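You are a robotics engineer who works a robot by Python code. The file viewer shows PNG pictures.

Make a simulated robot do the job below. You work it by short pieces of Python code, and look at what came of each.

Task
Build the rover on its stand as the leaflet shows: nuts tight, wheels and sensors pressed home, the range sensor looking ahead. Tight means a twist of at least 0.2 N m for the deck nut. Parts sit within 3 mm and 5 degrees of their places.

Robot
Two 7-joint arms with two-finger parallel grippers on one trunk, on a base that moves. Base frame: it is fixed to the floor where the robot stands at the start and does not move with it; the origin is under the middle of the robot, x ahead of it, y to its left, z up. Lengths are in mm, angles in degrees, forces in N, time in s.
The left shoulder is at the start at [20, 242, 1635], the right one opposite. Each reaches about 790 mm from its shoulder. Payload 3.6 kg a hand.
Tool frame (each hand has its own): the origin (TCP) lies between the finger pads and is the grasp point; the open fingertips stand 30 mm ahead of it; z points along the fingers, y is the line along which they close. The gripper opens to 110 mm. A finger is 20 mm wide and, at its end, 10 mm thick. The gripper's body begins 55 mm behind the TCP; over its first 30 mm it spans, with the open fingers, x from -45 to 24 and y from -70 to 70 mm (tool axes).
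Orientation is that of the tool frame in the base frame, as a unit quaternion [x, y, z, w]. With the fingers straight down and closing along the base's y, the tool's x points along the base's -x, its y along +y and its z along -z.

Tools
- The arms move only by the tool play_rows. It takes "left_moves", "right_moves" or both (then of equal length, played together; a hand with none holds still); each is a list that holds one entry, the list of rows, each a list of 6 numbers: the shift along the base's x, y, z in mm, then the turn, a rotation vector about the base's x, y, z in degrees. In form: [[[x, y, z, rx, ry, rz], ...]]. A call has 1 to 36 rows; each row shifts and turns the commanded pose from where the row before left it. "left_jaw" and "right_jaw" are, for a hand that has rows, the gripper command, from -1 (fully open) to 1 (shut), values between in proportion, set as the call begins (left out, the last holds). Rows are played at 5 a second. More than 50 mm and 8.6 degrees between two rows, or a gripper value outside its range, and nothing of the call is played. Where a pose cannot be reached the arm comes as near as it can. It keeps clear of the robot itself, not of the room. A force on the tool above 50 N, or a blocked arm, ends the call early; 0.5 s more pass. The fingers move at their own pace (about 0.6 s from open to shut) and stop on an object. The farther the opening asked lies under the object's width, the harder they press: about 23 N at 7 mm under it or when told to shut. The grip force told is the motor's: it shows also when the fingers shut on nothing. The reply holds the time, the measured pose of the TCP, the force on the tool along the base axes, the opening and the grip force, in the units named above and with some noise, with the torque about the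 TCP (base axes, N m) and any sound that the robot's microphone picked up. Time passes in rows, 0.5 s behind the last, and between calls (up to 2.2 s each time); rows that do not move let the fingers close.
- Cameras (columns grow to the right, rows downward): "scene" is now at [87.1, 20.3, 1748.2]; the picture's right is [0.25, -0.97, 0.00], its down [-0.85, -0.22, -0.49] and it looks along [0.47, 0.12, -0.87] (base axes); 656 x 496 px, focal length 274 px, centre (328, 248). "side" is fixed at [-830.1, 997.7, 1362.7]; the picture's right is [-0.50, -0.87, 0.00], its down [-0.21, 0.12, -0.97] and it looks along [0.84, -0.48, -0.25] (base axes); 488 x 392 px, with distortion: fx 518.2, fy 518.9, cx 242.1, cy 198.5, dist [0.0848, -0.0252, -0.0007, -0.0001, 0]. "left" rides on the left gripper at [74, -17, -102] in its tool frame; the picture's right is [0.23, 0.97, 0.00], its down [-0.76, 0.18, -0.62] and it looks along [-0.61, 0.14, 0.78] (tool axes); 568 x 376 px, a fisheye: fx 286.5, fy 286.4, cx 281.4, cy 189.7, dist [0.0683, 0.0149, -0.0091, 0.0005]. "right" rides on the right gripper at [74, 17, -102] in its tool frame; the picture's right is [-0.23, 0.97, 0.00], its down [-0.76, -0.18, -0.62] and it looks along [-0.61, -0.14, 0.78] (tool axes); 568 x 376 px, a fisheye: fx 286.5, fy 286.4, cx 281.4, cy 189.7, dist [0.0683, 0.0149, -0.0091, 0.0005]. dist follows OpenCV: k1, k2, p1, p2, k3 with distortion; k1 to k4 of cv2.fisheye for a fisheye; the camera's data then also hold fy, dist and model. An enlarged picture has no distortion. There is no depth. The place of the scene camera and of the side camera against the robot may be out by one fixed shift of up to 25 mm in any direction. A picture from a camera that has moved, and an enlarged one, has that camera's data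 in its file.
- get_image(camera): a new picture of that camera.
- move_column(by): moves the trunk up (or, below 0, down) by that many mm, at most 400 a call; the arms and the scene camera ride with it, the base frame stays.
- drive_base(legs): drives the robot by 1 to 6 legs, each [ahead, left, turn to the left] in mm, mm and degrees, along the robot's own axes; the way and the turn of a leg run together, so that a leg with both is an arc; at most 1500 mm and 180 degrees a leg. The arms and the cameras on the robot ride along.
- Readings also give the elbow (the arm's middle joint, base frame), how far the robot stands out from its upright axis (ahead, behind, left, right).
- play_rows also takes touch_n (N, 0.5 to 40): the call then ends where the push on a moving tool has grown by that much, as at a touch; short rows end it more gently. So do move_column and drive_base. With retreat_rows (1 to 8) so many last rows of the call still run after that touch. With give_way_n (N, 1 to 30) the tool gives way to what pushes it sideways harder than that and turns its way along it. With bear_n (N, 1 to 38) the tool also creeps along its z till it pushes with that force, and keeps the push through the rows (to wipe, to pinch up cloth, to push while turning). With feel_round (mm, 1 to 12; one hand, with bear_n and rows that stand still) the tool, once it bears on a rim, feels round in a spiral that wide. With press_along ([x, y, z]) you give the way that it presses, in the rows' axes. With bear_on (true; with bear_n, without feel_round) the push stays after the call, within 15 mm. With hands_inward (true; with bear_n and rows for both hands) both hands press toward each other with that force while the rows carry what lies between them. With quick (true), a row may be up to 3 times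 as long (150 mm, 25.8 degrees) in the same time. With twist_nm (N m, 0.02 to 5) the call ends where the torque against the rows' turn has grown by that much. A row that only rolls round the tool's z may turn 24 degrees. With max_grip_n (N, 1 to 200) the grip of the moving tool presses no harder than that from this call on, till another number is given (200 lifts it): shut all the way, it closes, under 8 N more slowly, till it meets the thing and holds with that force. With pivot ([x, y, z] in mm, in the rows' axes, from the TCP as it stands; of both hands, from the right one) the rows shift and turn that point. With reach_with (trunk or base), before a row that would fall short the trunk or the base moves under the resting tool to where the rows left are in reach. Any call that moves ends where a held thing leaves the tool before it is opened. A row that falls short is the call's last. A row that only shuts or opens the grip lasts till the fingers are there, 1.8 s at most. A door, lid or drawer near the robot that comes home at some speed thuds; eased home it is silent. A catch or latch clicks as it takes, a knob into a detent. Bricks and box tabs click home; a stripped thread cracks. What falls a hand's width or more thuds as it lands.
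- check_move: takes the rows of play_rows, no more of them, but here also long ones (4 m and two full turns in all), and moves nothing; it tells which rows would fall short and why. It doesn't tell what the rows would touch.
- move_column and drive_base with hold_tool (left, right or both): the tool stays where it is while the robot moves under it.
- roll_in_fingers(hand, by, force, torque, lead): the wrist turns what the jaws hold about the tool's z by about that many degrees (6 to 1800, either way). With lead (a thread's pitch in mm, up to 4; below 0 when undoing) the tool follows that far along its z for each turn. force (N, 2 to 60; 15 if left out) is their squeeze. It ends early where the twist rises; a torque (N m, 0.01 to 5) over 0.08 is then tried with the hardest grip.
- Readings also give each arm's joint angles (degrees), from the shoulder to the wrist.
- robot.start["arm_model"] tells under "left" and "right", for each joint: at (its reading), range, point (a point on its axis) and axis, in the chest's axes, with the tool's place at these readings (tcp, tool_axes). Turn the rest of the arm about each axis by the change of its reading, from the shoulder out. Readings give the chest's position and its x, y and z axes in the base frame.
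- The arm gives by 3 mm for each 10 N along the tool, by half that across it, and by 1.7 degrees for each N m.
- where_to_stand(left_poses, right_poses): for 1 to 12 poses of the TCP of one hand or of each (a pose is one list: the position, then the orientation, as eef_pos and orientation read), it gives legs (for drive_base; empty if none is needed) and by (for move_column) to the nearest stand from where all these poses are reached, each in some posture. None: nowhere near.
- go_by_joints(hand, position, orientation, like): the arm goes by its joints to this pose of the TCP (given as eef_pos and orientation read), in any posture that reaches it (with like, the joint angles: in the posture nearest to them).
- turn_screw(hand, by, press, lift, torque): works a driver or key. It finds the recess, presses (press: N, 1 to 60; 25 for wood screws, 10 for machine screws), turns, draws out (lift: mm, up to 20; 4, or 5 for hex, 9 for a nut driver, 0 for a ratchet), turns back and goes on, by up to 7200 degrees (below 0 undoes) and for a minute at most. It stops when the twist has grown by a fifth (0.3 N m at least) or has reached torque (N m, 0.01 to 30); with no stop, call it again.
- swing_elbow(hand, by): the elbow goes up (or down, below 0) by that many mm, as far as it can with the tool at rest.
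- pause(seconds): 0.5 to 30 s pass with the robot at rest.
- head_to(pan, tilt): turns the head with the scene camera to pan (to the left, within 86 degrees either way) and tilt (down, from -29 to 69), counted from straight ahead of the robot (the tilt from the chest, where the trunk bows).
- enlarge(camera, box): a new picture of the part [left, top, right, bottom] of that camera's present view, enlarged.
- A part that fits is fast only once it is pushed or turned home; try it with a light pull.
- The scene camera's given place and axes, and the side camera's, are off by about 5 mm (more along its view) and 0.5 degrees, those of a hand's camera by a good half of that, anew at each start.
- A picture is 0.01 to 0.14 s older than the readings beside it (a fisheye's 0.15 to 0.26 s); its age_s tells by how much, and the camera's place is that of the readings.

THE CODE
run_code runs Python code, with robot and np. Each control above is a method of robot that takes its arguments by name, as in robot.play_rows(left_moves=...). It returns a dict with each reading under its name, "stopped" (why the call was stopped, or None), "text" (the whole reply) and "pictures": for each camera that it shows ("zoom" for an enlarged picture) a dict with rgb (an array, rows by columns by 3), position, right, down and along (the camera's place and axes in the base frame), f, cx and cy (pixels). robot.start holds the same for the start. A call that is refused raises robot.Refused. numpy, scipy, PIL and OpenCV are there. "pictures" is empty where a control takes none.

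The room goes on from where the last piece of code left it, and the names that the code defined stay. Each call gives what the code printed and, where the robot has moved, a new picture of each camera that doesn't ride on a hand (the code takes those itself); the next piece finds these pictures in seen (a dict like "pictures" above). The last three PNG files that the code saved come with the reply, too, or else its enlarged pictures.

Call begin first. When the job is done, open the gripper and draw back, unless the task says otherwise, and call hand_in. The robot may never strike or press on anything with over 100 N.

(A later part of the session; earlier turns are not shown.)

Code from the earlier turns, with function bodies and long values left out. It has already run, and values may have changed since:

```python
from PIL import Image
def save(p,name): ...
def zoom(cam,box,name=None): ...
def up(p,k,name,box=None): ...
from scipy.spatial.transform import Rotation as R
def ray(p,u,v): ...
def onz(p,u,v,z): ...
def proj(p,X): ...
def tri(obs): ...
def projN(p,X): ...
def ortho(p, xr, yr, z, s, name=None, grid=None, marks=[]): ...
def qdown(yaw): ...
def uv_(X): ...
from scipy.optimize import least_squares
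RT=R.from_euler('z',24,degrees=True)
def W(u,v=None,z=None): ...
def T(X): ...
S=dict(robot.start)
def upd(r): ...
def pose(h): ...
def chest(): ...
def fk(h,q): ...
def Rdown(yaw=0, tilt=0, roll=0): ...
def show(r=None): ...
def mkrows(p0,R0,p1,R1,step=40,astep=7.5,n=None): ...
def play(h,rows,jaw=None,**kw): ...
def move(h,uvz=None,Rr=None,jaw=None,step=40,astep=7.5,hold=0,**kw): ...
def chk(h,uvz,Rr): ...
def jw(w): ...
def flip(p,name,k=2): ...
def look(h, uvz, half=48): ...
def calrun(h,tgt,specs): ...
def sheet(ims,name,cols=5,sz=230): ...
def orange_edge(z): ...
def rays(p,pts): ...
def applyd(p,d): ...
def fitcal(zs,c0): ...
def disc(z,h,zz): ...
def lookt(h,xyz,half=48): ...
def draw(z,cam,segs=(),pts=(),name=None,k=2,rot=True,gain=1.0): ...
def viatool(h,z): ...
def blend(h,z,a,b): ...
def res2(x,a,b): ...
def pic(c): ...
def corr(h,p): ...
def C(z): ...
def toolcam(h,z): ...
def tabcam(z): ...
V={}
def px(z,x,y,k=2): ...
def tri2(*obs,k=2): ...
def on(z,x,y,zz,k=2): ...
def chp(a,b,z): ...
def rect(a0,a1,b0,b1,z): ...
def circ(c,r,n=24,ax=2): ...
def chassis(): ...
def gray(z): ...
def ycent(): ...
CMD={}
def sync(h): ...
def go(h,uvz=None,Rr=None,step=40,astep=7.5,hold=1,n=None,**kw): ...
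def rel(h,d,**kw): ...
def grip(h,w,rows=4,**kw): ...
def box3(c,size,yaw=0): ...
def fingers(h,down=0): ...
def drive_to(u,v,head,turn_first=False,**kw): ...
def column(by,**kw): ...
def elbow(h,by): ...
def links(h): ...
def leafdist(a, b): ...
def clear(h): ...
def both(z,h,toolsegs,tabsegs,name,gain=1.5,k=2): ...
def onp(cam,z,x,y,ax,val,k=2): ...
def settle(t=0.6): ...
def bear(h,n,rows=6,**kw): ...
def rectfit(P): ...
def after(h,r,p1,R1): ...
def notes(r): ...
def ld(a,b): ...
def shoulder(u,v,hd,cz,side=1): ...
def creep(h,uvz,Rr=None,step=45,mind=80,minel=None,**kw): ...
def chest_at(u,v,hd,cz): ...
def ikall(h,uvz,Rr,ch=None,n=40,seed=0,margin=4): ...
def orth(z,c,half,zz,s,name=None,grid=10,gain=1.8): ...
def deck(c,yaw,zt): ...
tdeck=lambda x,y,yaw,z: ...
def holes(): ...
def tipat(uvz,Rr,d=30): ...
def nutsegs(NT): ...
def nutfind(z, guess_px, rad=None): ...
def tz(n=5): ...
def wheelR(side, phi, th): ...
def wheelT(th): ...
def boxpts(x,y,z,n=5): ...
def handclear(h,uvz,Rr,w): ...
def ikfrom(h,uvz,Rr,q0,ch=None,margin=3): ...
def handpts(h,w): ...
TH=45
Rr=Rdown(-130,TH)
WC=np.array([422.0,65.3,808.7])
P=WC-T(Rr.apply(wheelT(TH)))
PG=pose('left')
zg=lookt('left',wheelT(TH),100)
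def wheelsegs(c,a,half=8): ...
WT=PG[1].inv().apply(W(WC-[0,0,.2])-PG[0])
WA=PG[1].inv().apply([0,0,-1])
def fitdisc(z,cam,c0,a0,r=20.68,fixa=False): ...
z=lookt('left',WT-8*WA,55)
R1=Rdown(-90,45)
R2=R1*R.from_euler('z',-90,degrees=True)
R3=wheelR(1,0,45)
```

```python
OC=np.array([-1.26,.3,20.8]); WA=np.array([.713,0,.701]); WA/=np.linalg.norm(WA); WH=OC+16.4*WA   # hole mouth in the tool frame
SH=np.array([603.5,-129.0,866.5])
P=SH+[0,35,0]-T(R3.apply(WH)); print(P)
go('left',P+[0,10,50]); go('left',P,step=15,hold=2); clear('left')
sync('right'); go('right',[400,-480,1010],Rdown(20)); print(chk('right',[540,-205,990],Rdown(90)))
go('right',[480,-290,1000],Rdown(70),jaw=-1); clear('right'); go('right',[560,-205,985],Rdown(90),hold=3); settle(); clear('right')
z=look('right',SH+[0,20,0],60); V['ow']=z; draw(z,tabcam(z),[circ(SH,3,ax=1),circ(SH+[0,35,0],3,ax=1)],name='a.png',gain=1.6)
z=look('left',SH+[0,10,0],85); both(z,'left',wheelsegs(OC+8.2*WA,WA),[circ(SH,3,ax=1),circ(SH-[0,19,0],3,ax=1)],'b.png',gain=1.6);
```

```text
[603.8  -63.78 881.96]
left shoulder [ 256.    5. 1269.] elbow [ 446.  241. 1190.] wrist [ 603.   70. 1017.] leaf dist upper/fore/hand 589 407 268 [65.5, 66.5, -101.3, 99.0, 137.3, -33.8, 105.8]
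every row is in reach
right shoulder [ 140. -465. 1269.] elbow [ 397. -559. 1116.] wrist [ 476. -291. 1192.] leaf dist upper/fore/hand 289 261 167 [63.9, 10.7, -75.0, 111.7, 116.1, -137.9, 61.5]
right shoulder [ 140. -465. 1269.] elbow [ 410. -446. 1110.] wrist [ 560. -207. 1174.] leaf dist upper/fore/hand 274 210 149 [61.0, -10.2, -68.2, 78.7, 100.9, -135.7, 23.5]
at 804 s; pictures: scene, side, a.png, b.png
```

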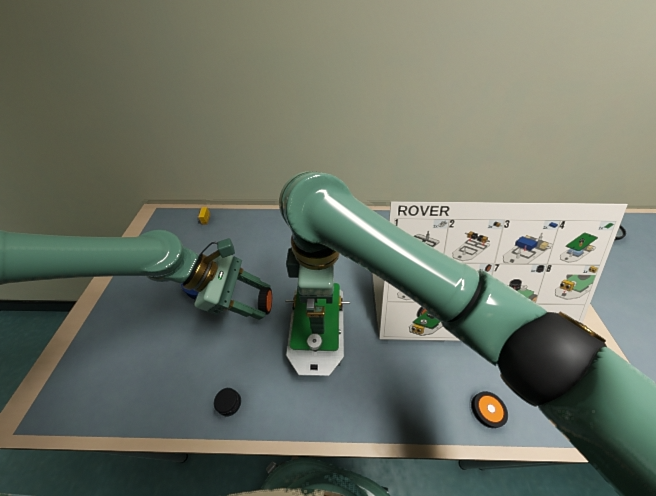

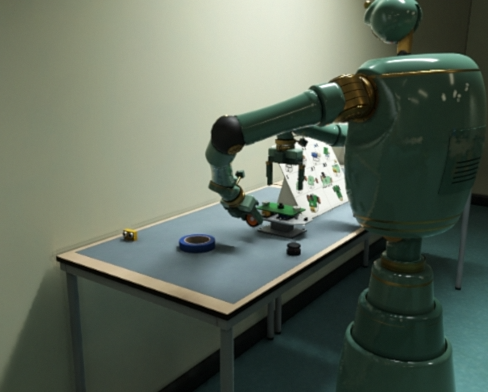

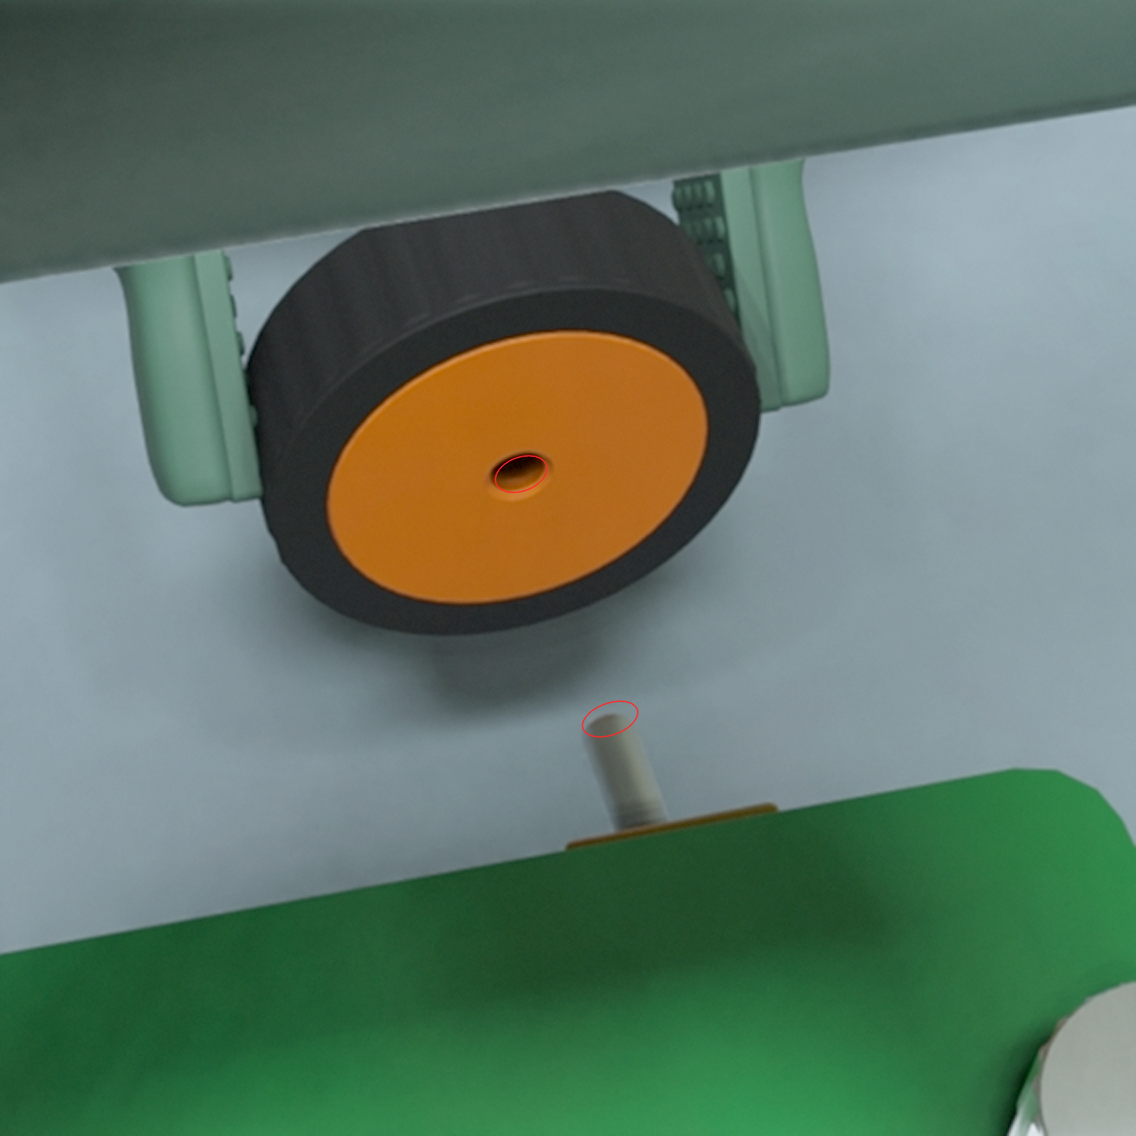

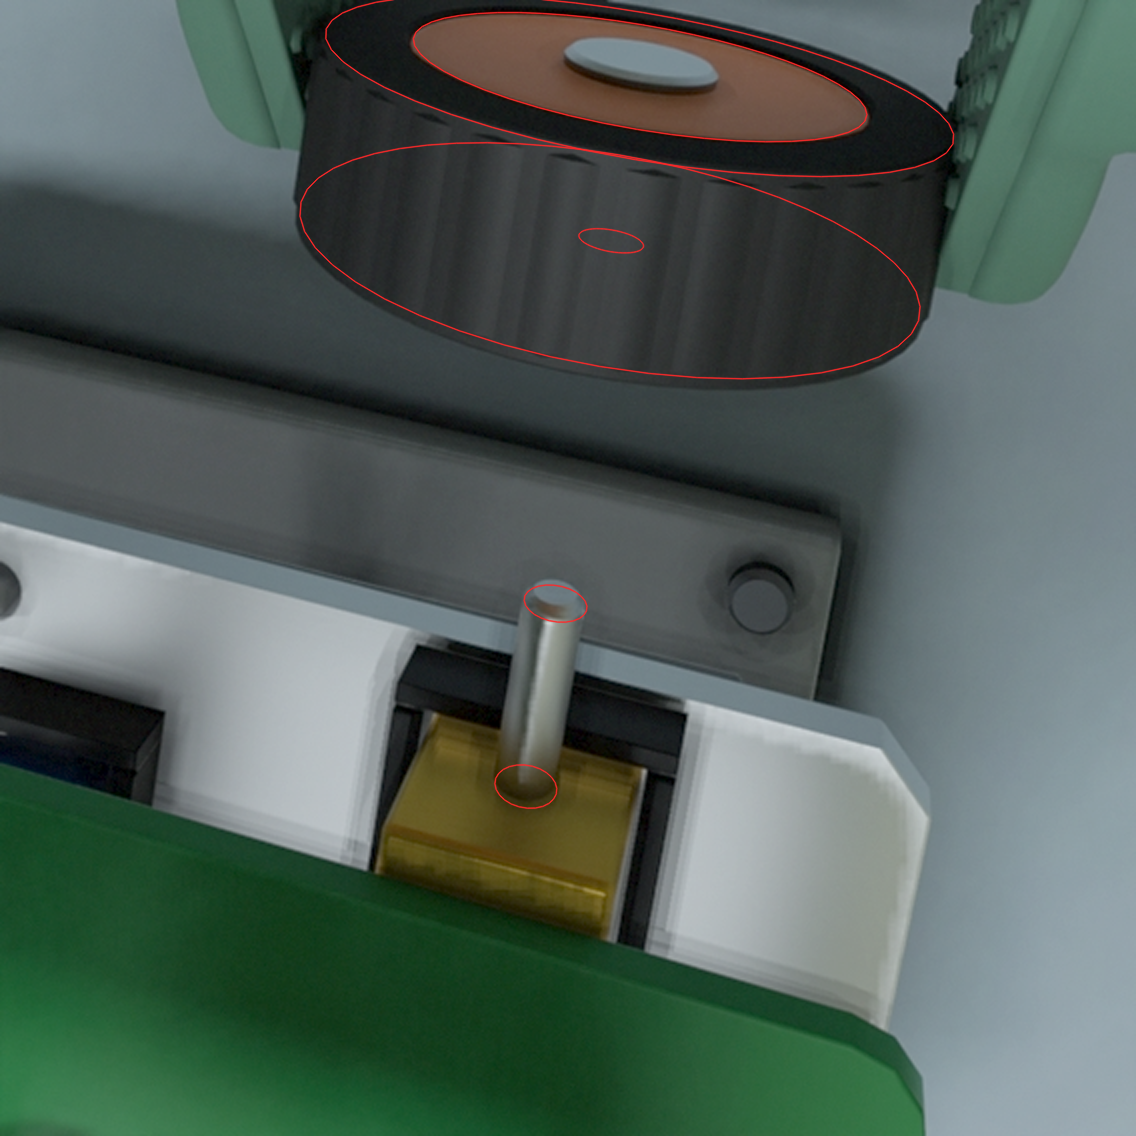

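```python
SH=np.array([603.3,-128.5,866.4]); P=SH-T(R3.apply(WH))
go('left',P+[0,4,0],step=10,hold=3); settle(); print(T(pose('left')[0])-P)
z=look('right',SH+[0,5,0],40); a=draw(z,tabcam(z),[circ(SH,3,ax=1)],gain=1.6,k=1)
r=go('left',P-[0,12,0],n=16,touch_n=4); settle(); print(T(pose('left')[0])-P,T(S['left_contact_force']))
z=look('right',SH+[0,5,0],40); b=draw(z,tabcam(z),[circ(SH,3,ax=1)],gain=1.6,k=1); sheet([a,b],'a.png',2,568)
```

```text
[-0.22  2.92 -1.56]
[  1.17 -13.13   0.34] [-1.18  0.31 -0.8 ]
at 810 s; pictures: scene, side, a.png
```

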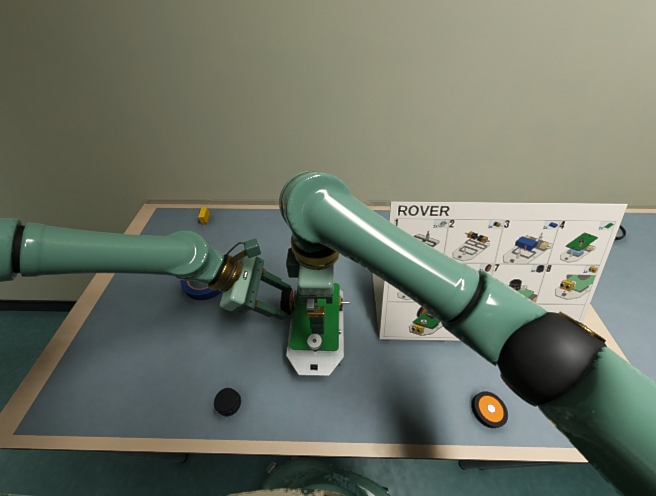

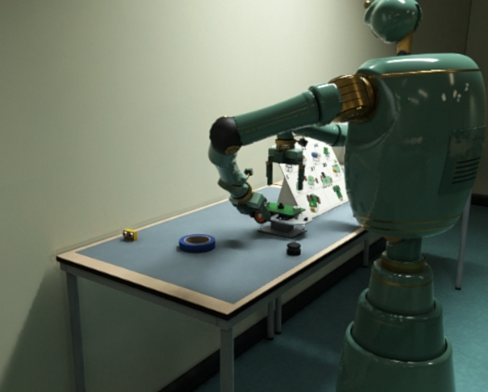

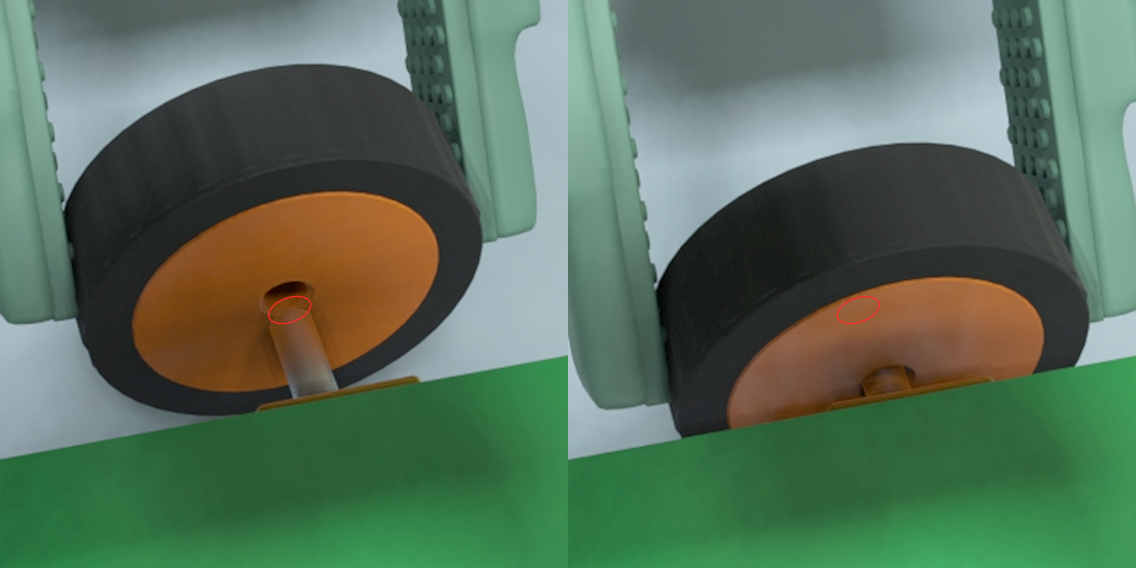

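```python
z=look('left',SH+[0,-8,0],85); both(z,'left',wheelsegs(OC+8.2*WA,WA),[circ(SH-[0,19,0],3,ax=1)],'a.png',gain=1.6)
r=bear('left',12,10,press_along=list(W(0,-1,0))); print(T(pose('left')[0])-P)
z=look('left',SH+[0,-8,0],85); both(z,'left',wheelsegs(OC+8.2*WA,WA),[circ(SH-[0,19,0],3,ax=1)],'b.png',gain=1.6)
z=look('right',SH+[0,-5,0],40); draw(z,tabcam(z),[circ(SH,3,ax=1)],name='c.png',gain=1.6,k=1);
```

```text
> heard: snap
bear [ 604.53 -112.19  881.  ] F [-1.67 11.25 -1.8 ] M [ 0.33  0.1  -0.14] w 55.8
[  0.93 -13.9   -0.86]
at 812 s; pictures: scene, side, a.png, b.png, c.png
```

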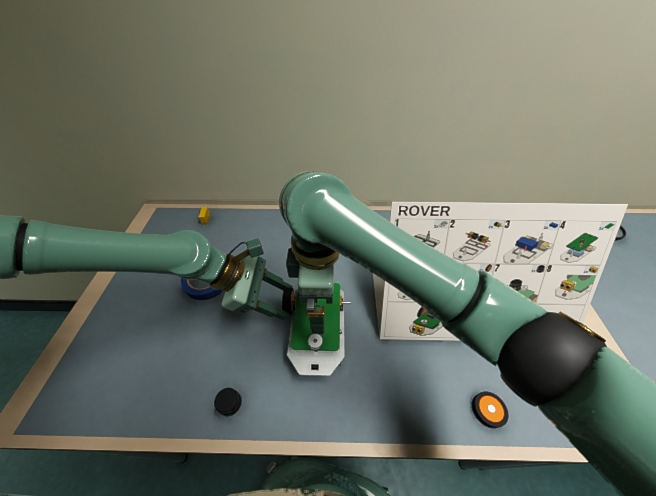

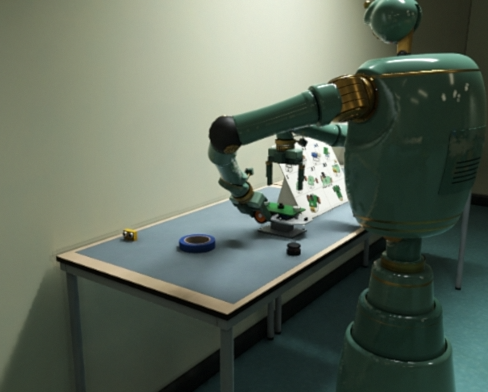

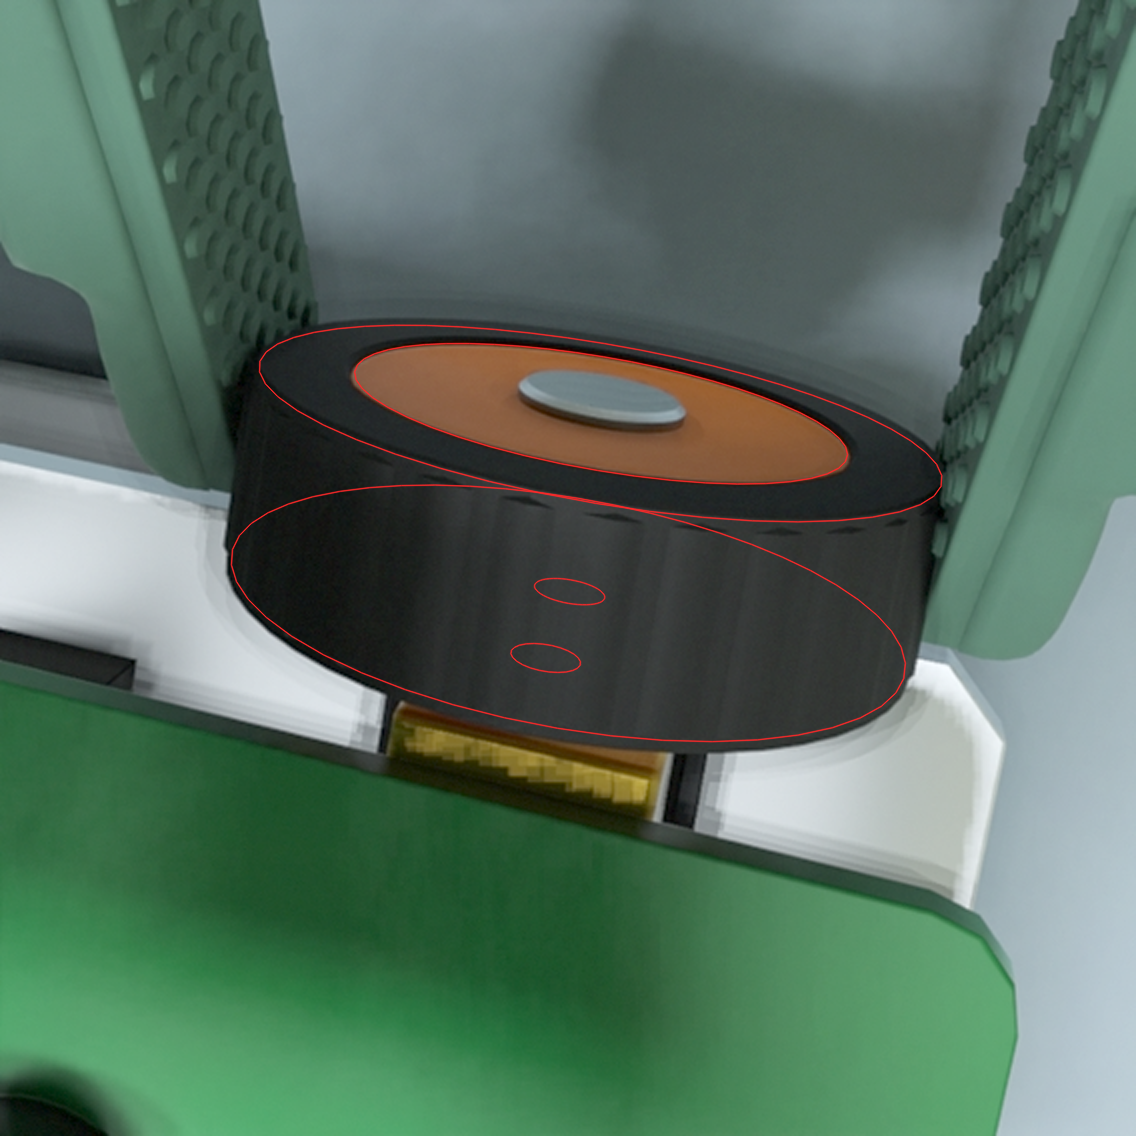

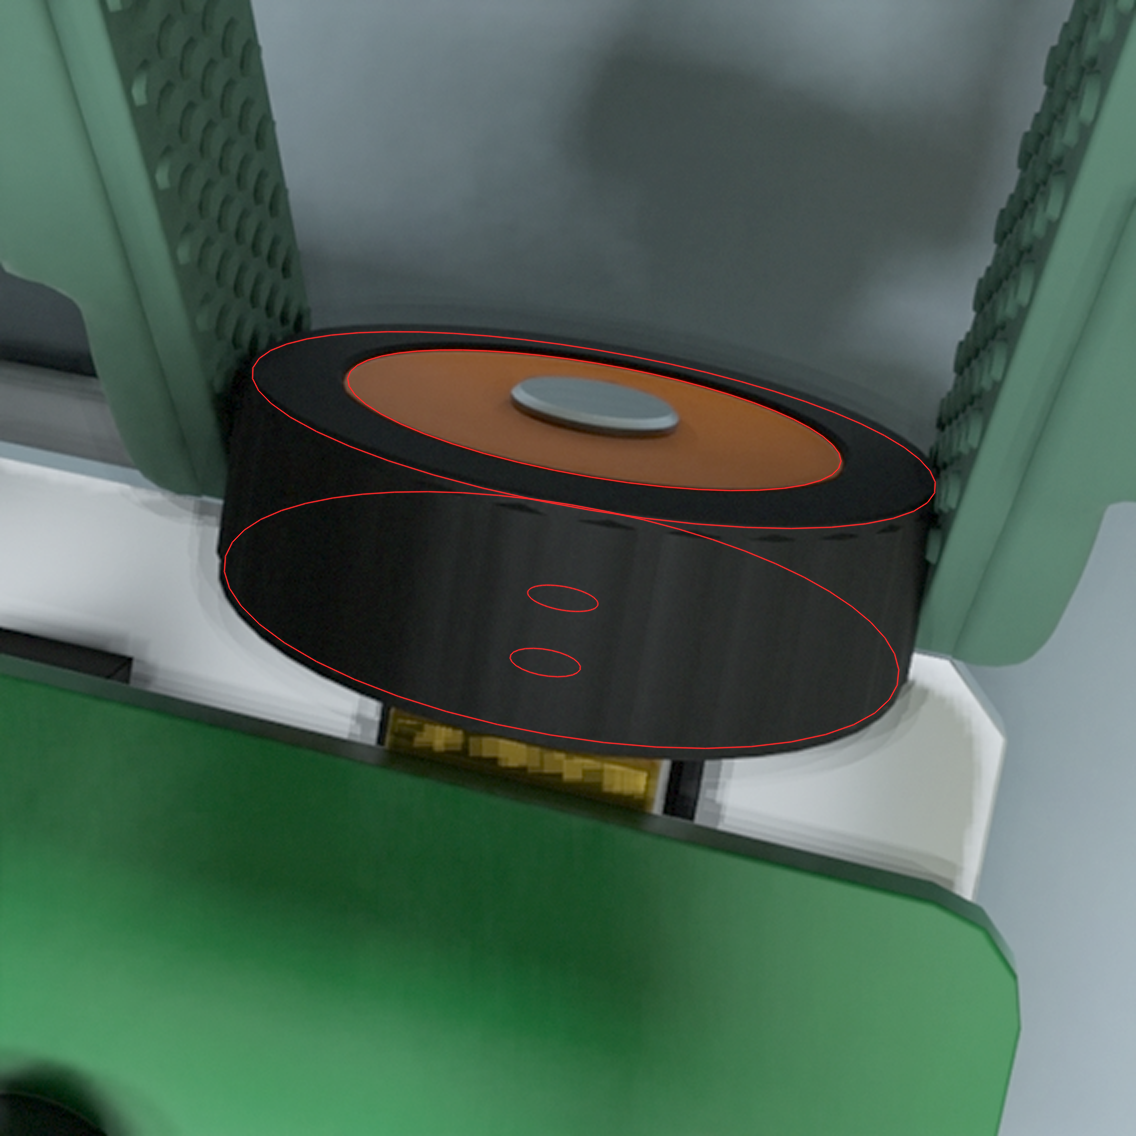

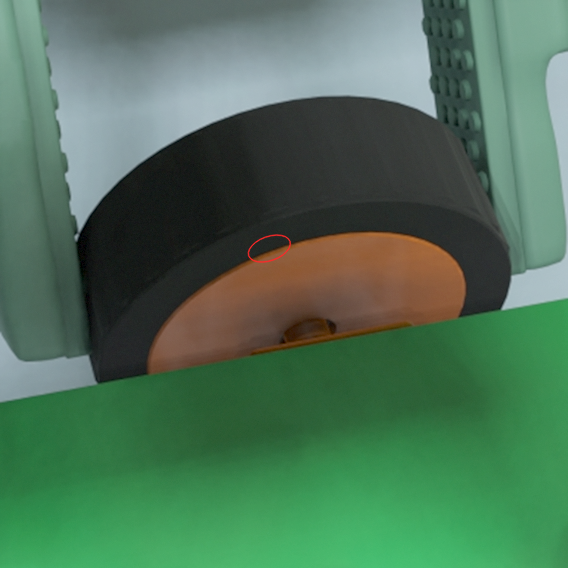

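```python
def pulltest(h,d,n=4,maxs=9):
    p0=T(pose(h)[0]); k=0
    for k in range(maxs):
        r=play(h,[list(W(np.array(d,float)))+[0,0,0]]+[[0]*6]*3); F=T(r.get(h+'_mean force',r[h+'_contact_force'])); notes(r); print(k+1,T(pose(h)[0])-p0,F)
        if F@np.array(d)/np.linalg.norm(d)<-n: break
    sync(h); return k+1
k=pulltest('left',[0,1,0])
play('left',[list(W(0,-.8,0))+[0,0,0]]+[[0]*6]*2); grip('left',76); sync('left')
go('left',T(CMD['left'][0])+[0,25,25],step=10); go('left',[600,-30,960]); settle()
z=look('right',SH+[0,-5,0],50); draw(z,tabcam(z),name='a.png',gain=1.6,k=1); zoom('side',[250,190,320,245],'b.png'); show()
```

```text
1 [-0.09  0.04 -0.1 ] [-0.53  9.82 -0.68]
2 [-0.09  0.04 -0.1 ] [ 0.13  8.6  -0.68]
3 [0.13 0.05 0.  ] [-0.87  5.81 -2.71]
4 [-0.1   0.26 -0.3 ] [-0.32  4.2  -1.34]
5 [ 0.07  0.41 -0.2 ] [-1.18  2.22 -3.07]
6 [ 0.16  0.37 -0.2 ] [-1.47  2.1  -3.92]
7 [ 0.2   0.46 -0.2 ] [-1.76  0.3  -4.93]
8 [-0.88  1.71  0.8 ] [-0.2  -0.68 -4.19]
9 [-1.38  2.8   0.9 ] [-1.11 -1.16 -4.69]
left width 75.6 grip 0.1 F [ 0.18 -0.08  0.3 ]
left uvz [602.54 -31.61 960.8 ] z [-0.   -0.71 -0.71] y [-1.  0.  0.] F [ 0.68 -0.19 -0.2 ] w 75.6 g 0.0 elb [ 412.  275. 1231.]
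right uvz [ 561.12 -206.26  982.9 ] z [ 0. -0. -1.] y [-1.  0.  0.] F [-0.06 -0.63 -0.2 ] w 109.9 g 0.0 elb [ 408. -447. 1110.]
base [ 150.7  -219.14] -13.7 chest z 1269.4 t 826.2
at 826 s; pictures: scene, side, a.png, b.png
```

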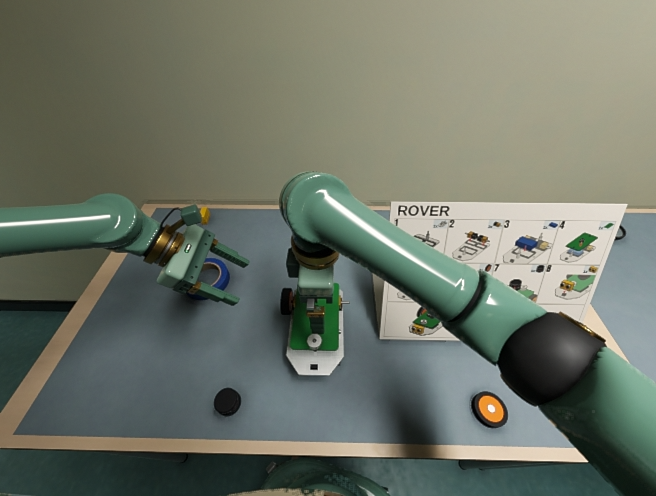

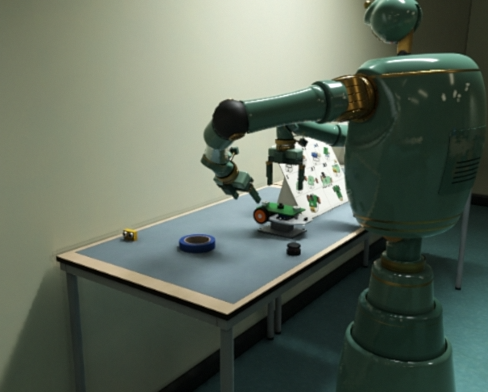

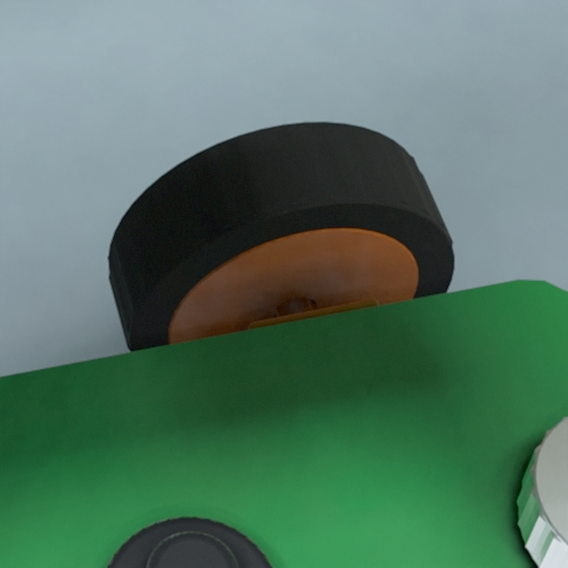

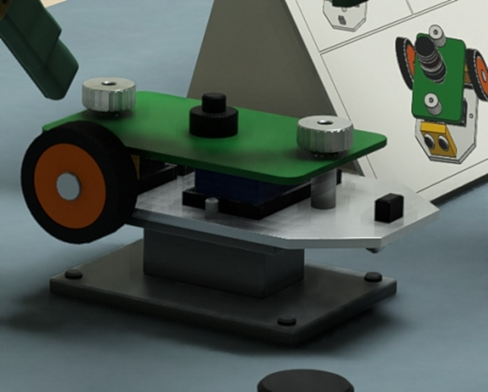

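```python
go('right',[470,-330,1000],Rdown(60)); go('right',[425,-523,930],Rdown(20),hold=3); settle(); clear('right')
z=look('right',[405,-523,810],110); V['w3']=z; print(disc(z,'right',816.8)); flip(z,'a.png',1)
print('table edge',on(V['w1'],940,0,800),on(V['w1'],1136,245,800))
TH2=60; PHI=57; RI=wheelR(-1,PHI,TH2); PI=np.array([603.5,-280,866.5])-T(RI.apply(wheelT(TH2))); print(handclear('right',PI,RI,70))
for st in[(150,-219,-14),(120,-350,10),(120,-400,25),(120,-450,40),(100,-300,25)]:
    print('ins',st,ikfrom('right',PI,RI,[50,50,-70,100,100,-50,60],chest_at(*st,1269)))
for yaw in(0,25):
  Rp=Rdown(yaw,TH2); Pp=np.array([420,-522.7,808.7])-T(Rp.apply(wheelT(TH2)))
  for st in[(-80,-360,0),(-60,-400,25),(-40,-300,25),(-60,-250,0)]:
    print('pick',yaw,st,ikfrom('right',Pp,Rp,[30,50,-70,100,100,-50,60],chest_at(*st,1269)))
```

```text
right shoulder [ 140. -465. 1268.] elbow [ 218. -728. 1118.] wrist [ 423. -524. 1117.] leaf dist upper/fore/hand 444 266 173 [43.8, 54.0, -62.4, 125.7, 96.0, -114.2, 67.6]
(array([ 419.09, -522.9 ,  816.8 ]), np.float64(20.765626644310558))
table edge [342.47  20.18 800.  ] [342.44  61.79 800.  ]
(23, 22)
ins (150, -219, -14) (array([  9.,   8., -35.,  98.,  38., -44.,  99.]), 0.0, array([ 179., -498.,  959.]), array([ 448., -393.,  968.]))
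ins (120, -350, 10) (array([ -3., -13., -15., 101.,  16., -43.,  97.]), 0.0, array([ 182., -506.,  964.]), array([ 448., -393.,  967.]))
ins (120, -400, 25) (array([ 18.,  28., -56., 106., 136.,  62., -23.]), 0.0, array([ 394., -676.,  993.]), array([ 448., -393.,  968.]))
ins (120, -450, 40) (array([ 18.,  36., -58., 110., 128.,  77., -14.]), 0.0, array([ 473., -678., 1010.]), array([ 448., -393.,  968.]))
ins (100, -300, 25) (array([ 29.,  51., -74., 114., 135.,  60.,   2.]), 0.0, array([ 428., -661., 1073.]), array([ 448., -393.,  968.]))
pick 0 (-80, -360, 0) (array([ 25.,  33., -66.,  96., -12., -65., 104.]), 0.0, array([  77., -747., 1013.]), array([ 234., -523.,  921.]))
pick 0 (-60, -400, 25) (array([ 10.,  49., -64., 112.,  -9., -92., 134.]), 0.0, array([ 207., -782., 1046.]), array([ 235., -523.,  921.]))
pick 0 (-40, -300, 25) (array([  4.,  65., -68., 115., -15., -88., 148.]), 0.0, array([ 228., -740., 1112.]), array([ 235., -523.,  921.]))
pick 0 (-60, -250, 0) (array([  8.,  43., -45., 101., -18., -47.,  93.]), 0.0, array([  23., -689., 1028.]), array([ 234., -523.,  921.]))
pick 25 (-80, -360, 0) (array([  9.,  31., -36.,  95.,  13., -26.,  31.]), 0.0, array([  13., -747.,  994.]), array([ 252., -601.,  921.]))
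pick 25 (-60, -400, 25) (array([ -4.,  58., -50., 112., -32., -52., 117.]), 0.1, array([ 185., -831., 1084.]), array([ 252., -601.,  921.]))
pick 25 (-40, -300, 25) (array([ 11.,  76., -80., 111., -45., -62., 151.]), 0.0, array([ 244., -758., 1164.]), array([ 252., -601.,  921.]))
pick 25 (-60, -250, 0) (array([  4.,  46., -32.,  95.,  33., -12.,  14.]), 0.0, array([   9., -704., 1040.]), array([ 252., -601.,  921.]))
at 831 s; pictures: scene, side, a.png
```

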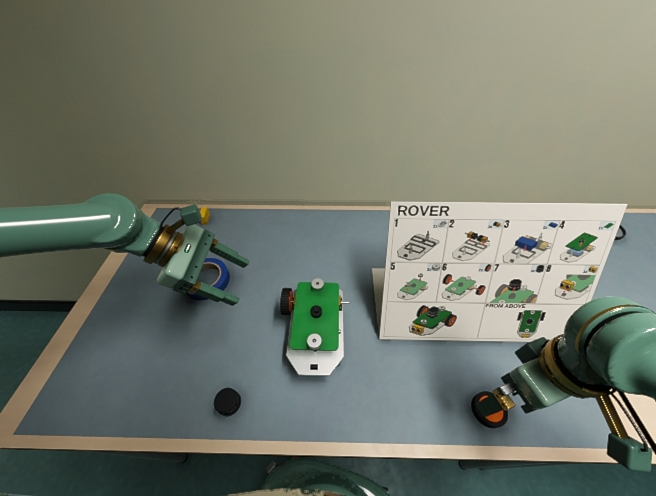

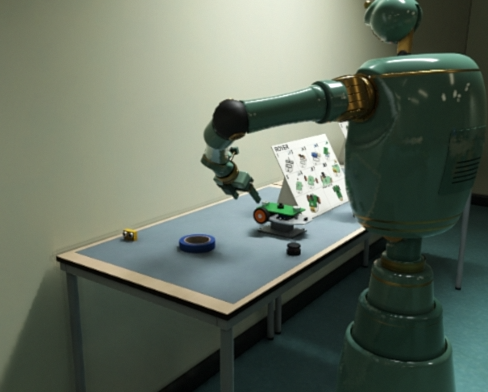

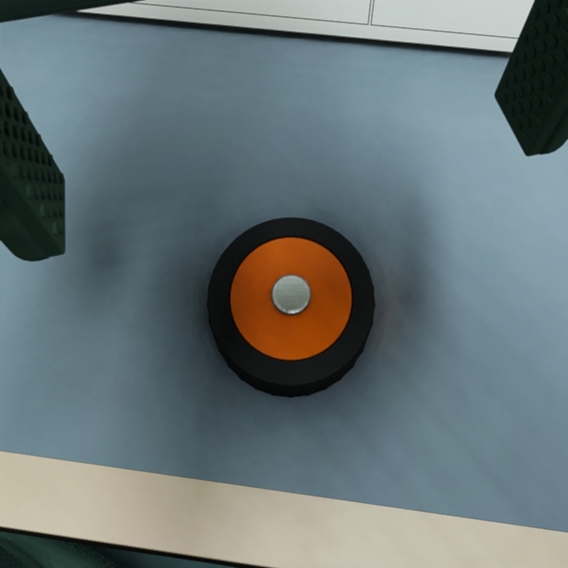

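```python
for st in[(100,-300,25),(100,-300,10),(100,-250,0),(100,-400,25),(60,-350,15),(120,-150,10),(120,-150,25)]:
    for q0 in([25,50,-70,110,-40,-55,150],[25,50,-70,110,-60,-55,-150]):
        print('ins',st,ikfrom('right',PI,RI,q0,chest_at(*st,1269)))
```

```text
ins (100, -300, 25) (array([ -2.,  33., -31., 114.,  -6., -45., 169.]), 0.0, array([ 306., -643.,  997.]), array([ 448., -393.,  968.]))
ins (100, -300, 25) (array([  25.,   50.,  -68.,  114.,  -13.,  -59., -150.]), 0.0, array([ 416., -664., 1065.]), array([ 448., -393.,  968.]))
ins (100, -300, 10) (array([ 20.,  29., -53., 103.,  -1., -44., 169.]), 0.0, array([ 303., -641.,  998.]), array([ 448., -393.,  968.]))
ins (100, -300, 10) (array([  39.,   36.,  -79.,  103.,   -7.,  -51., -161.]), 0.0, array([ 371., -660., 1049.]), array([ 448., -393.,  968.]))
ins (100, -250, 0) (array([ 32.,  31., -66.,  99.,   3., -37., 169.]), 0.0, array([ 287., -627., 1022.]), array([ 448., -393.,  968.]))
ins (100, -250, 0) (array([  48.,   34.,  -88.,   99.,   -7.,  -41., -163.]), 0.0, array([ 338., -641., 1069.]), array([ 448., -393.,  968.]))
ins (100, -400, 25) (array([  9.,  19., -39., 104.,  -9., -53., 169.]), 0.0, array([ 322., -653.,  969.]), array([ 448., -393.,  968.]))
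ins (100, -400, 25) (array([  29.,   33.,  -67.,  104.,   -7.,  -64., -158.]), 0.0, array([ 419., -676., 1019.]), array([ 448., -393.,  968.]))
ins (60, -350, 15) (array([ 24.,  24., -51.,  96.,  -1., -45., 169.]), 0.0, array([ 304., -642.,  995.]), array([ 448., -393.,  968.]))
ins (60, -350, 15) (array([  41.,   32.,  -76.,   96.,   -4.,  -51., -162.]), 0.0, array([ 371., -660., 1046.]), array([ 448., -393.,  968.]))
ins (120, -150, 10) (array([  5.,  51., -40., 112.,  -3., -26., 169.]), 0.0, array([ 270., -603., 1058.]), array([ 448., -393.,  968.]))
ins (120, -150, 10) (array([  32.,   61.,  -77.,  112.,  -25.,  -35., -148.]), 0.0, array([ 339., -618., 1114.]), array([ 448., -393.,  968.]))
ins (120, -150, 25) (array([-30.,  46.,  -6., 119., -11., -22., 169.]), 0.0, array([ 266., -592., 1072.]), array([ 448., -393.,  968.]))
ins (120, -150, 25) (array([  13.,   75.,  -70.,  119.,  -38.,  -50., -122.]), 0.0, array([ 413., -603., 1163.]), array([ 448., -393.,  968.]))
at 831 s; pictures: none, as the robot has not moved
```

```python
go('left',[560,20,1000],R2); go('left',[520,40,1010],Rdown(-90,30)); go('left',[480,50,1020],Rdown(-20),jaw=-1); clear('left')
go('right',[420,-523,990],Rdown(0))
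drive_to(-60,-400,25); show(); upd(robot.head_to(pan=-35,tilt=45))
Rp=Rdown(0,TH2); WC2=np.array([419.5,-522.8,808.7]); Pp=WC2-T(Rp.apply(wheelT(TH2)))
print(ikfrom('right',Pp,Rp,[10,49,-64,112,117,92,-100])); q=ikfrom('right',Pp+[0,0,150],Rp,[10,49,-64,112,117,92,-100]); print(q); print(S['right_joint angles'])
```

```text
left off by 14.7 mm 23.5 deg [ 493.79   46.47 1016.4 ]
  > left hand out of reach, approached as far as the arm can: row 8 (row 8: joint 4 at its end (1 is at the shoulder); short by 3.0 mm and 3.0 degrees)
left shoulder [ 256.    4. 1264.] elbow [ 325.  310. 1275.] wrist [ 481.   76. 1204.] leaf dist upper/fore/hand 590 484 409 [64.4, 97.1, -76.8, 143.7, 101.6, -79.5, 43.2]
left uvz [  46.89   21.48 1015.2 ] z [ 0.15 -0.08 -0.99] y [ 0.06  1.   -0.07] F [-0.04 -0.09  0.  ] w 109.9 g 0.0 elb [-248.  120. 1274.]
right uvz [ 338.84 -474.65  989.1 ] z [-0.  0. -1.] y [-0.62  0.79  0.  ] F [-0.5   0.11 -0.5 ] w 109.9 g 0.1 elb [ 328. -762. 1154.]
base [ -59.43 -402.2 ] 24.2 chest z 1265.3 t 845.8
(array([  11.,   49.,  -64.,  113.,  116.,   93., -103.]), 0.0, array([ 205., -785., 1041.]), array([ 234., -523.,  921.]))
(array([  17.,   59.,  -58.,  141.,  120.,  115., -127.]), 0.0, array([ 237., -812., 1089.]), array([ 234., -523., 1071.]))
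[55.9, 57.5, -64.1, 132.4, 110.5, -119.8, 95.8]
at 847 s; pictures: scene, side
```

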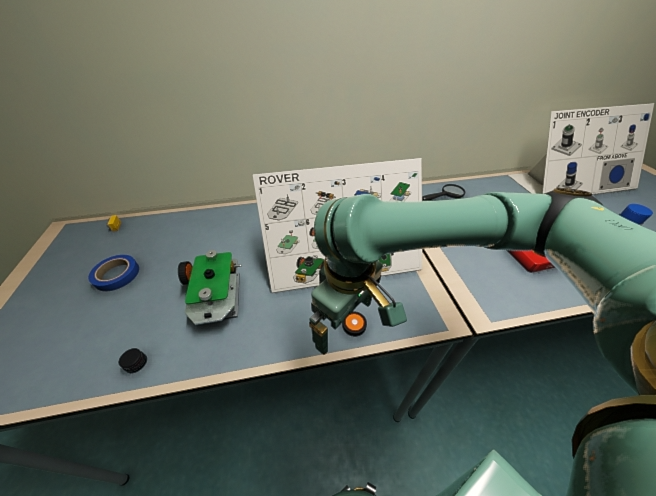

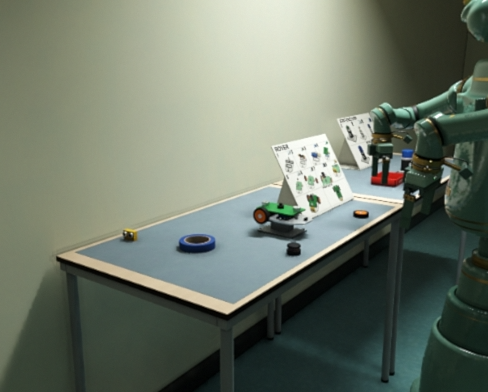

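```python
def simj(h,q1,n=10,w=110):
    q0=np.array(S[h+'_joint angles']); c,A=chest()
    for t in np.linspace(0,1,n+1):
        p,M,pts=fk(h,q0+(np.array(q1)-q0)*t); P=T(c+A@p); Rr=R.from_matrix(A@M); print(round(t,1),P.round(),T(c+A@pts[3]).round(),T(c+A@pts[5]).round(),handclear(h,P,Rr,w))
Pm=np.array([380,-523,1010]); q=ikfrom('right',Pm,Rdown(0,35),[25,59,-58,130,120,100,-110]); print(q); simj('right',q[0])
Pm=np.array([420,-523,960]); q=ikfrom('right',Pm,Rp,[17,59,-58,130,120,100,-110]); print(q); simj('right',q[0])
```

```text
(array([  31.,   57.,  -44.,  141.,  159.,  133., -146.]), 26.6, array([ 278., -789., 1105.]), array([ 299., -506., 1162.]))
0.0 [ 339. -476.  990.] [ 327. -765. 1154.] [ 339. -477. 1180.] (160, 220)
0.1 [ 273. -421. 1008.] [ 323. -767. 1148.] [ 335. -479. 1178.] (151, 276)
0.2 [ 235. -368. 1057.] [ 319. -769. 1143.] [ 331. -481. 1176.] (187, 310)
0.3 [ 234. -327. 1120.] [ 315. -771. 1137.] [ 327. -484. 1174.] (252, 308)
0.4 [ 268. -305. 1178.] [ 310. -773. 1132.] [ 323. -487. 1172.] (301, 311)
0.5 [ 328. -305. 1213.] [ 305. -775. 1127.] [ 319. -489. 1170.] (297, 312)
0.6 [ 395. -326. 1213.] [ 300. -778. 1122.] [ 315. -492. 1169.] (295, 267)
0.7 [ 448. -365. 1179.] [ 295. -780. 1117.] [ 311. -496. 1167.] (297, 205)
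0.8 [ 471. -415. 1121.] [ 290. -783. 1113.] [ 307. -499. 1166.] (263, 168)
0.9 [ 454. -467. 1055.] [ 284. -786. 1109.] [ 303. -502. 1164.] (211, 168)
1.0 [ 399. -514. 1002.] [ 278. -788. 1105.] [ 299. -506. 1163.] (168, 197)
(array([  19.,   59.,  -58.,  136.,  125.,  109., -122.]), 0.0, array([ 242., -810., 1092.]), array([ 255., -523., 1055.]))
0.0 [ 339. -476.  990.] [ 327. -765. 1154.] [ 339. -477. 1180.] (160, 220)
0.1 [ 280. -432.  989.] [ 320. -768. 1145.] [ 333. -480. 1165.] (137, 263)
0.2 [ 241. -387. 1012.] [ 313. -772. 1137.] [ 327. -484. 1151.] (145, 293)
0.3 [ 229. -346. 1048.] [ 305. -776. 1129.] [ 320. -487. 1137.] (178, 299)
0.4 [ 245. -318. 1086.] [ 297. -781. 1121.] [ 312. -492. 1124.] (220, 299)
0.5 [ 285. -307. 1112.] [ 289. -785. 1115.] [ 304. -496. 1111.] (239, 298)
0.6 [ 337. -317. 1120.] [ 280. -790. 1108.] [ 295. -501. 1099.] (227, 270)
0.7 [ 389. -348. 1104.] [ 271. -795. 1103.] [ 286. -506. 1087.] (208, 218)
0.8 [ 427. -396. 1068.] [ 261. -799. 1098.] [ 276. -511. 1076.] (178, 171)
0.9 [ 439. -457. 1017.] [ 252. -804. 1094.] [ 265. -517. 1066.] (145, 151)
1.0 [ 419. -521.  963.] [ 242. -809. 1091.] [ 254. -522. 1057.] (122, 163)
at 847 s; pictures: none, as the robot has not moved
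```

```python
show()
```

```text
left uvz [  47.07   21.63 1015.2 ] z [ 0.15 -0.08 -0.99] y [ 0.07  1.   -0.07] F [-1.05  0.36 -0.2 ] w 109.9 g 0.2 elb [-249.  125. 1275.]
right uvz [ 338.58 -474.98  989.2 ] z [ 0.  0. -1.] y [-0.62  0.79  0.  ] F [0.  0.  0.9] w 109.9 g 0.1 elb [ 328. -762. 1154.]
base [ -59.43 -402.2 ] 24.1 chest z 1265.3 t 847.4
at 847 s; pictures: none, as the robot has not moved
```

```python
Rp=Rdown(0,60); WC2=np.array([419.5,-522.8,808.7]); Pp=WC2-T(Rp.apply(wheelT(60))); print(Pp)
q,e,el,wr=ikfrom('right',(420,-523,960),Rp,np.array([19,59,-58,136,125,109,-122.])); print(q,e,el,wr)
simj('right',q)
try:
    r=upd(robot.go_by_joints(hand='right',position=list(W(420,-523,960)),orientation=list(Rp.as_quat()),like=[float(x) for x in q])); notes(r); sync('right'); show(r); print(S['right_joint angles'])
except robot.Refused as ex: print('refused',ex)
```

```text
[ 398.52 -522.8   826.36]
[  19.   59.  -58.  136.  125.  109. -122.] 0.0 [ 242. -810. 1091.] [ 255. -523. 1055.]
0.0 [ 339. -476.  990.] [ 327. -765. 1154.] [ 339. -477. 1180.] (160, 220)
0.1 [ 280. -432.  989.] [ 320. -768. 1145.] [ 333. -480. 1165.] (137, 263)
0.2 [ 241. -387. 1012.] [ 313. -772. 1137.] [ 327. -484. 1151.] (145, 293)
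0.3 [ 229. -346. 1048.] [ 305. -776. 1129.] [ 320. -487. 1137.] (178, 299)
0.4 [ 245. -318. 1086.] [ 297. -781. 1121.] [ 312. -492. 1124.] (220, 299)
0.5 [ 285. -307. 1112.] [ 289. -785. 1115.] [ 304. -496. 1111.] (239, 298)
0.6 [ 337. -317. 1120.] [ 280. -790. 1108.] [ 295. -501. 1099.] (227, 270)
0.7 [ 389. -348. 1104.] [ 271. -795. 1103.] [ 286. -506. 1087.] (208, 218)
0.8 [ 427. -396. 1068.] [ 261. -799. 1098.] [ 276. -511. 1076.] (178, 171)
0.9 [ 439. -457. 1017.] [ 252. -804. 1094.] [ 265. -517. 1066.] (145, 151)
1.0 [ 419. -521.  963.] [ 242. -809. 1091.] [ 254. -522. 1057.] (122, 163)
left uvz [  47.12   21.49 1015.2 ] z [ 0.15 -0.08 -0.99] y [ 0.07  1.   -0.07] F [ 0.01 -0.22  0.3 ] w 109.9 g 0.0 elb [-249.  125. 1275.]
right uvz [ 419.81 -523.4   960.2 ] z [ 0.86 -0.   -0.5 ] y [-0.  1. -0.] F [0.03 0.31 0.1 ] w 109.9 g 0.0 elb [ 244. -811. 1095.]
base [ -59.43 -402.2 ] 24.1 chest z 1264.6 t 852.3
[19.5, 59.8, -58.6, 136.0, 125.8, 108.8, -121.6]
at 852 s; pictures: scene, side
```

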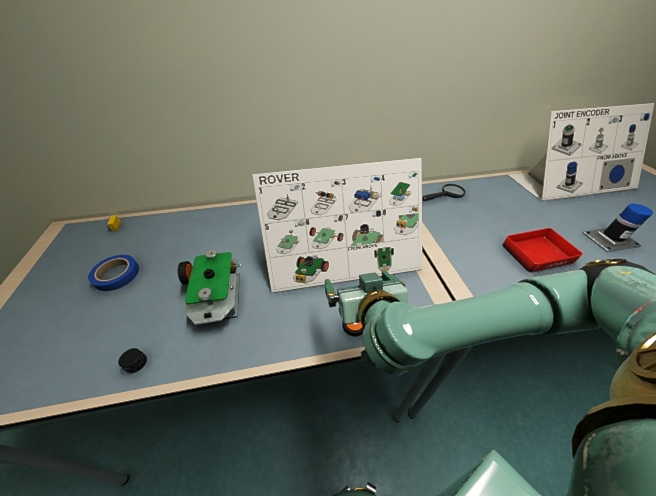

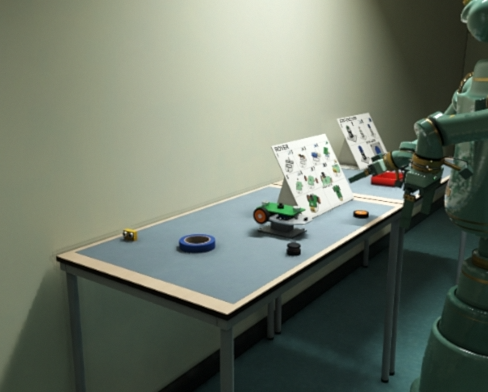

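```python
z=zoom('scene',[325,195,425,295]); Image.fromarray(np.asarray(z['rgb']).astype('uint8')).resize((900,900),Image.BICUBIC).save('a.png')
pts=Pp+(RT.inv()*Rp).apply(handpts('right',80)); 
print('over table min z',pts[pts[:,0]>335][:,2].min(), 'low pts', pts[pts[:,2]<808].round())
print(chk('right',Pp,Rp))
q0=np.array(S['right_joint angles'])
for P in [Pp+[-20,0,60],Pp]: print(ikfrom('right',P,Rp,q0))
settle()
z=look('right',(419.5,-522.8,816.8),60); flip(z,'b.png')
print(disc(z,'right',816.8))
```

```text
over table min z 802.7 low pts [[ 420. -563.  803.]
 [ 420. -565.  803.]
 [ 420. -567.  803.]
 [ 420. -569.  803.]
 [ 420. -571.  803.]
 [ 420. -573.  803.]
 [ 420. -483.  803.]
 [ 420. -481.  803.]
 [ 420. -479.  803.]
 [ 420. -477.  803.]
 [ 420. -475.  803.]
 [ 420. -473.  803.]
 [ 239. -515.  787.]
 [ 258. -518.  789.]
 [ 277. -521.  792.]
 [ 238. -517.  794.]
 [ 257. -519.  797.]
 [ 275. -522.  799.]
 [ 237. -518.  802.]
 [ 256. -521.  804.]
 [ 274. -523.  807.]
 [ 241. -497.  791.]
 [ 260. -499.  793.]
 [ 279. -502.  796.]
 [ 240. -498.  798.]
 [ 259. -501.  801.]
 [ 278. -503.  803.]
 [ 239. -499.  805.]
 [ 258. -502.  808.]
 [ 244. -478.  794.]
 [ 262. -481.  797.]
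 [ 281. -484.  799.]
 [ 242. -480.  802.]
 [ 261. -482.  804.]
 [ 280. -485.  807.]]
every row is in reach
(array([  12.,   54.,  -65.,  127.,  114.,  105., -113.]), 0.0, array([ 214., -801., 1061.]), array([ 214., -523.,  981.]))
(array([  13.,   50.,  -67.,  113.,  117.,   94., -102.]), 0.0, array([ 212., -784., 1044.]), array([ 234., -523.,  921.]))
(array([1402.42, -540.79,  816.8 ]), np.float64(109.35445998068029))
at 853 s; pictures: scene, side, a.png, b.png
```

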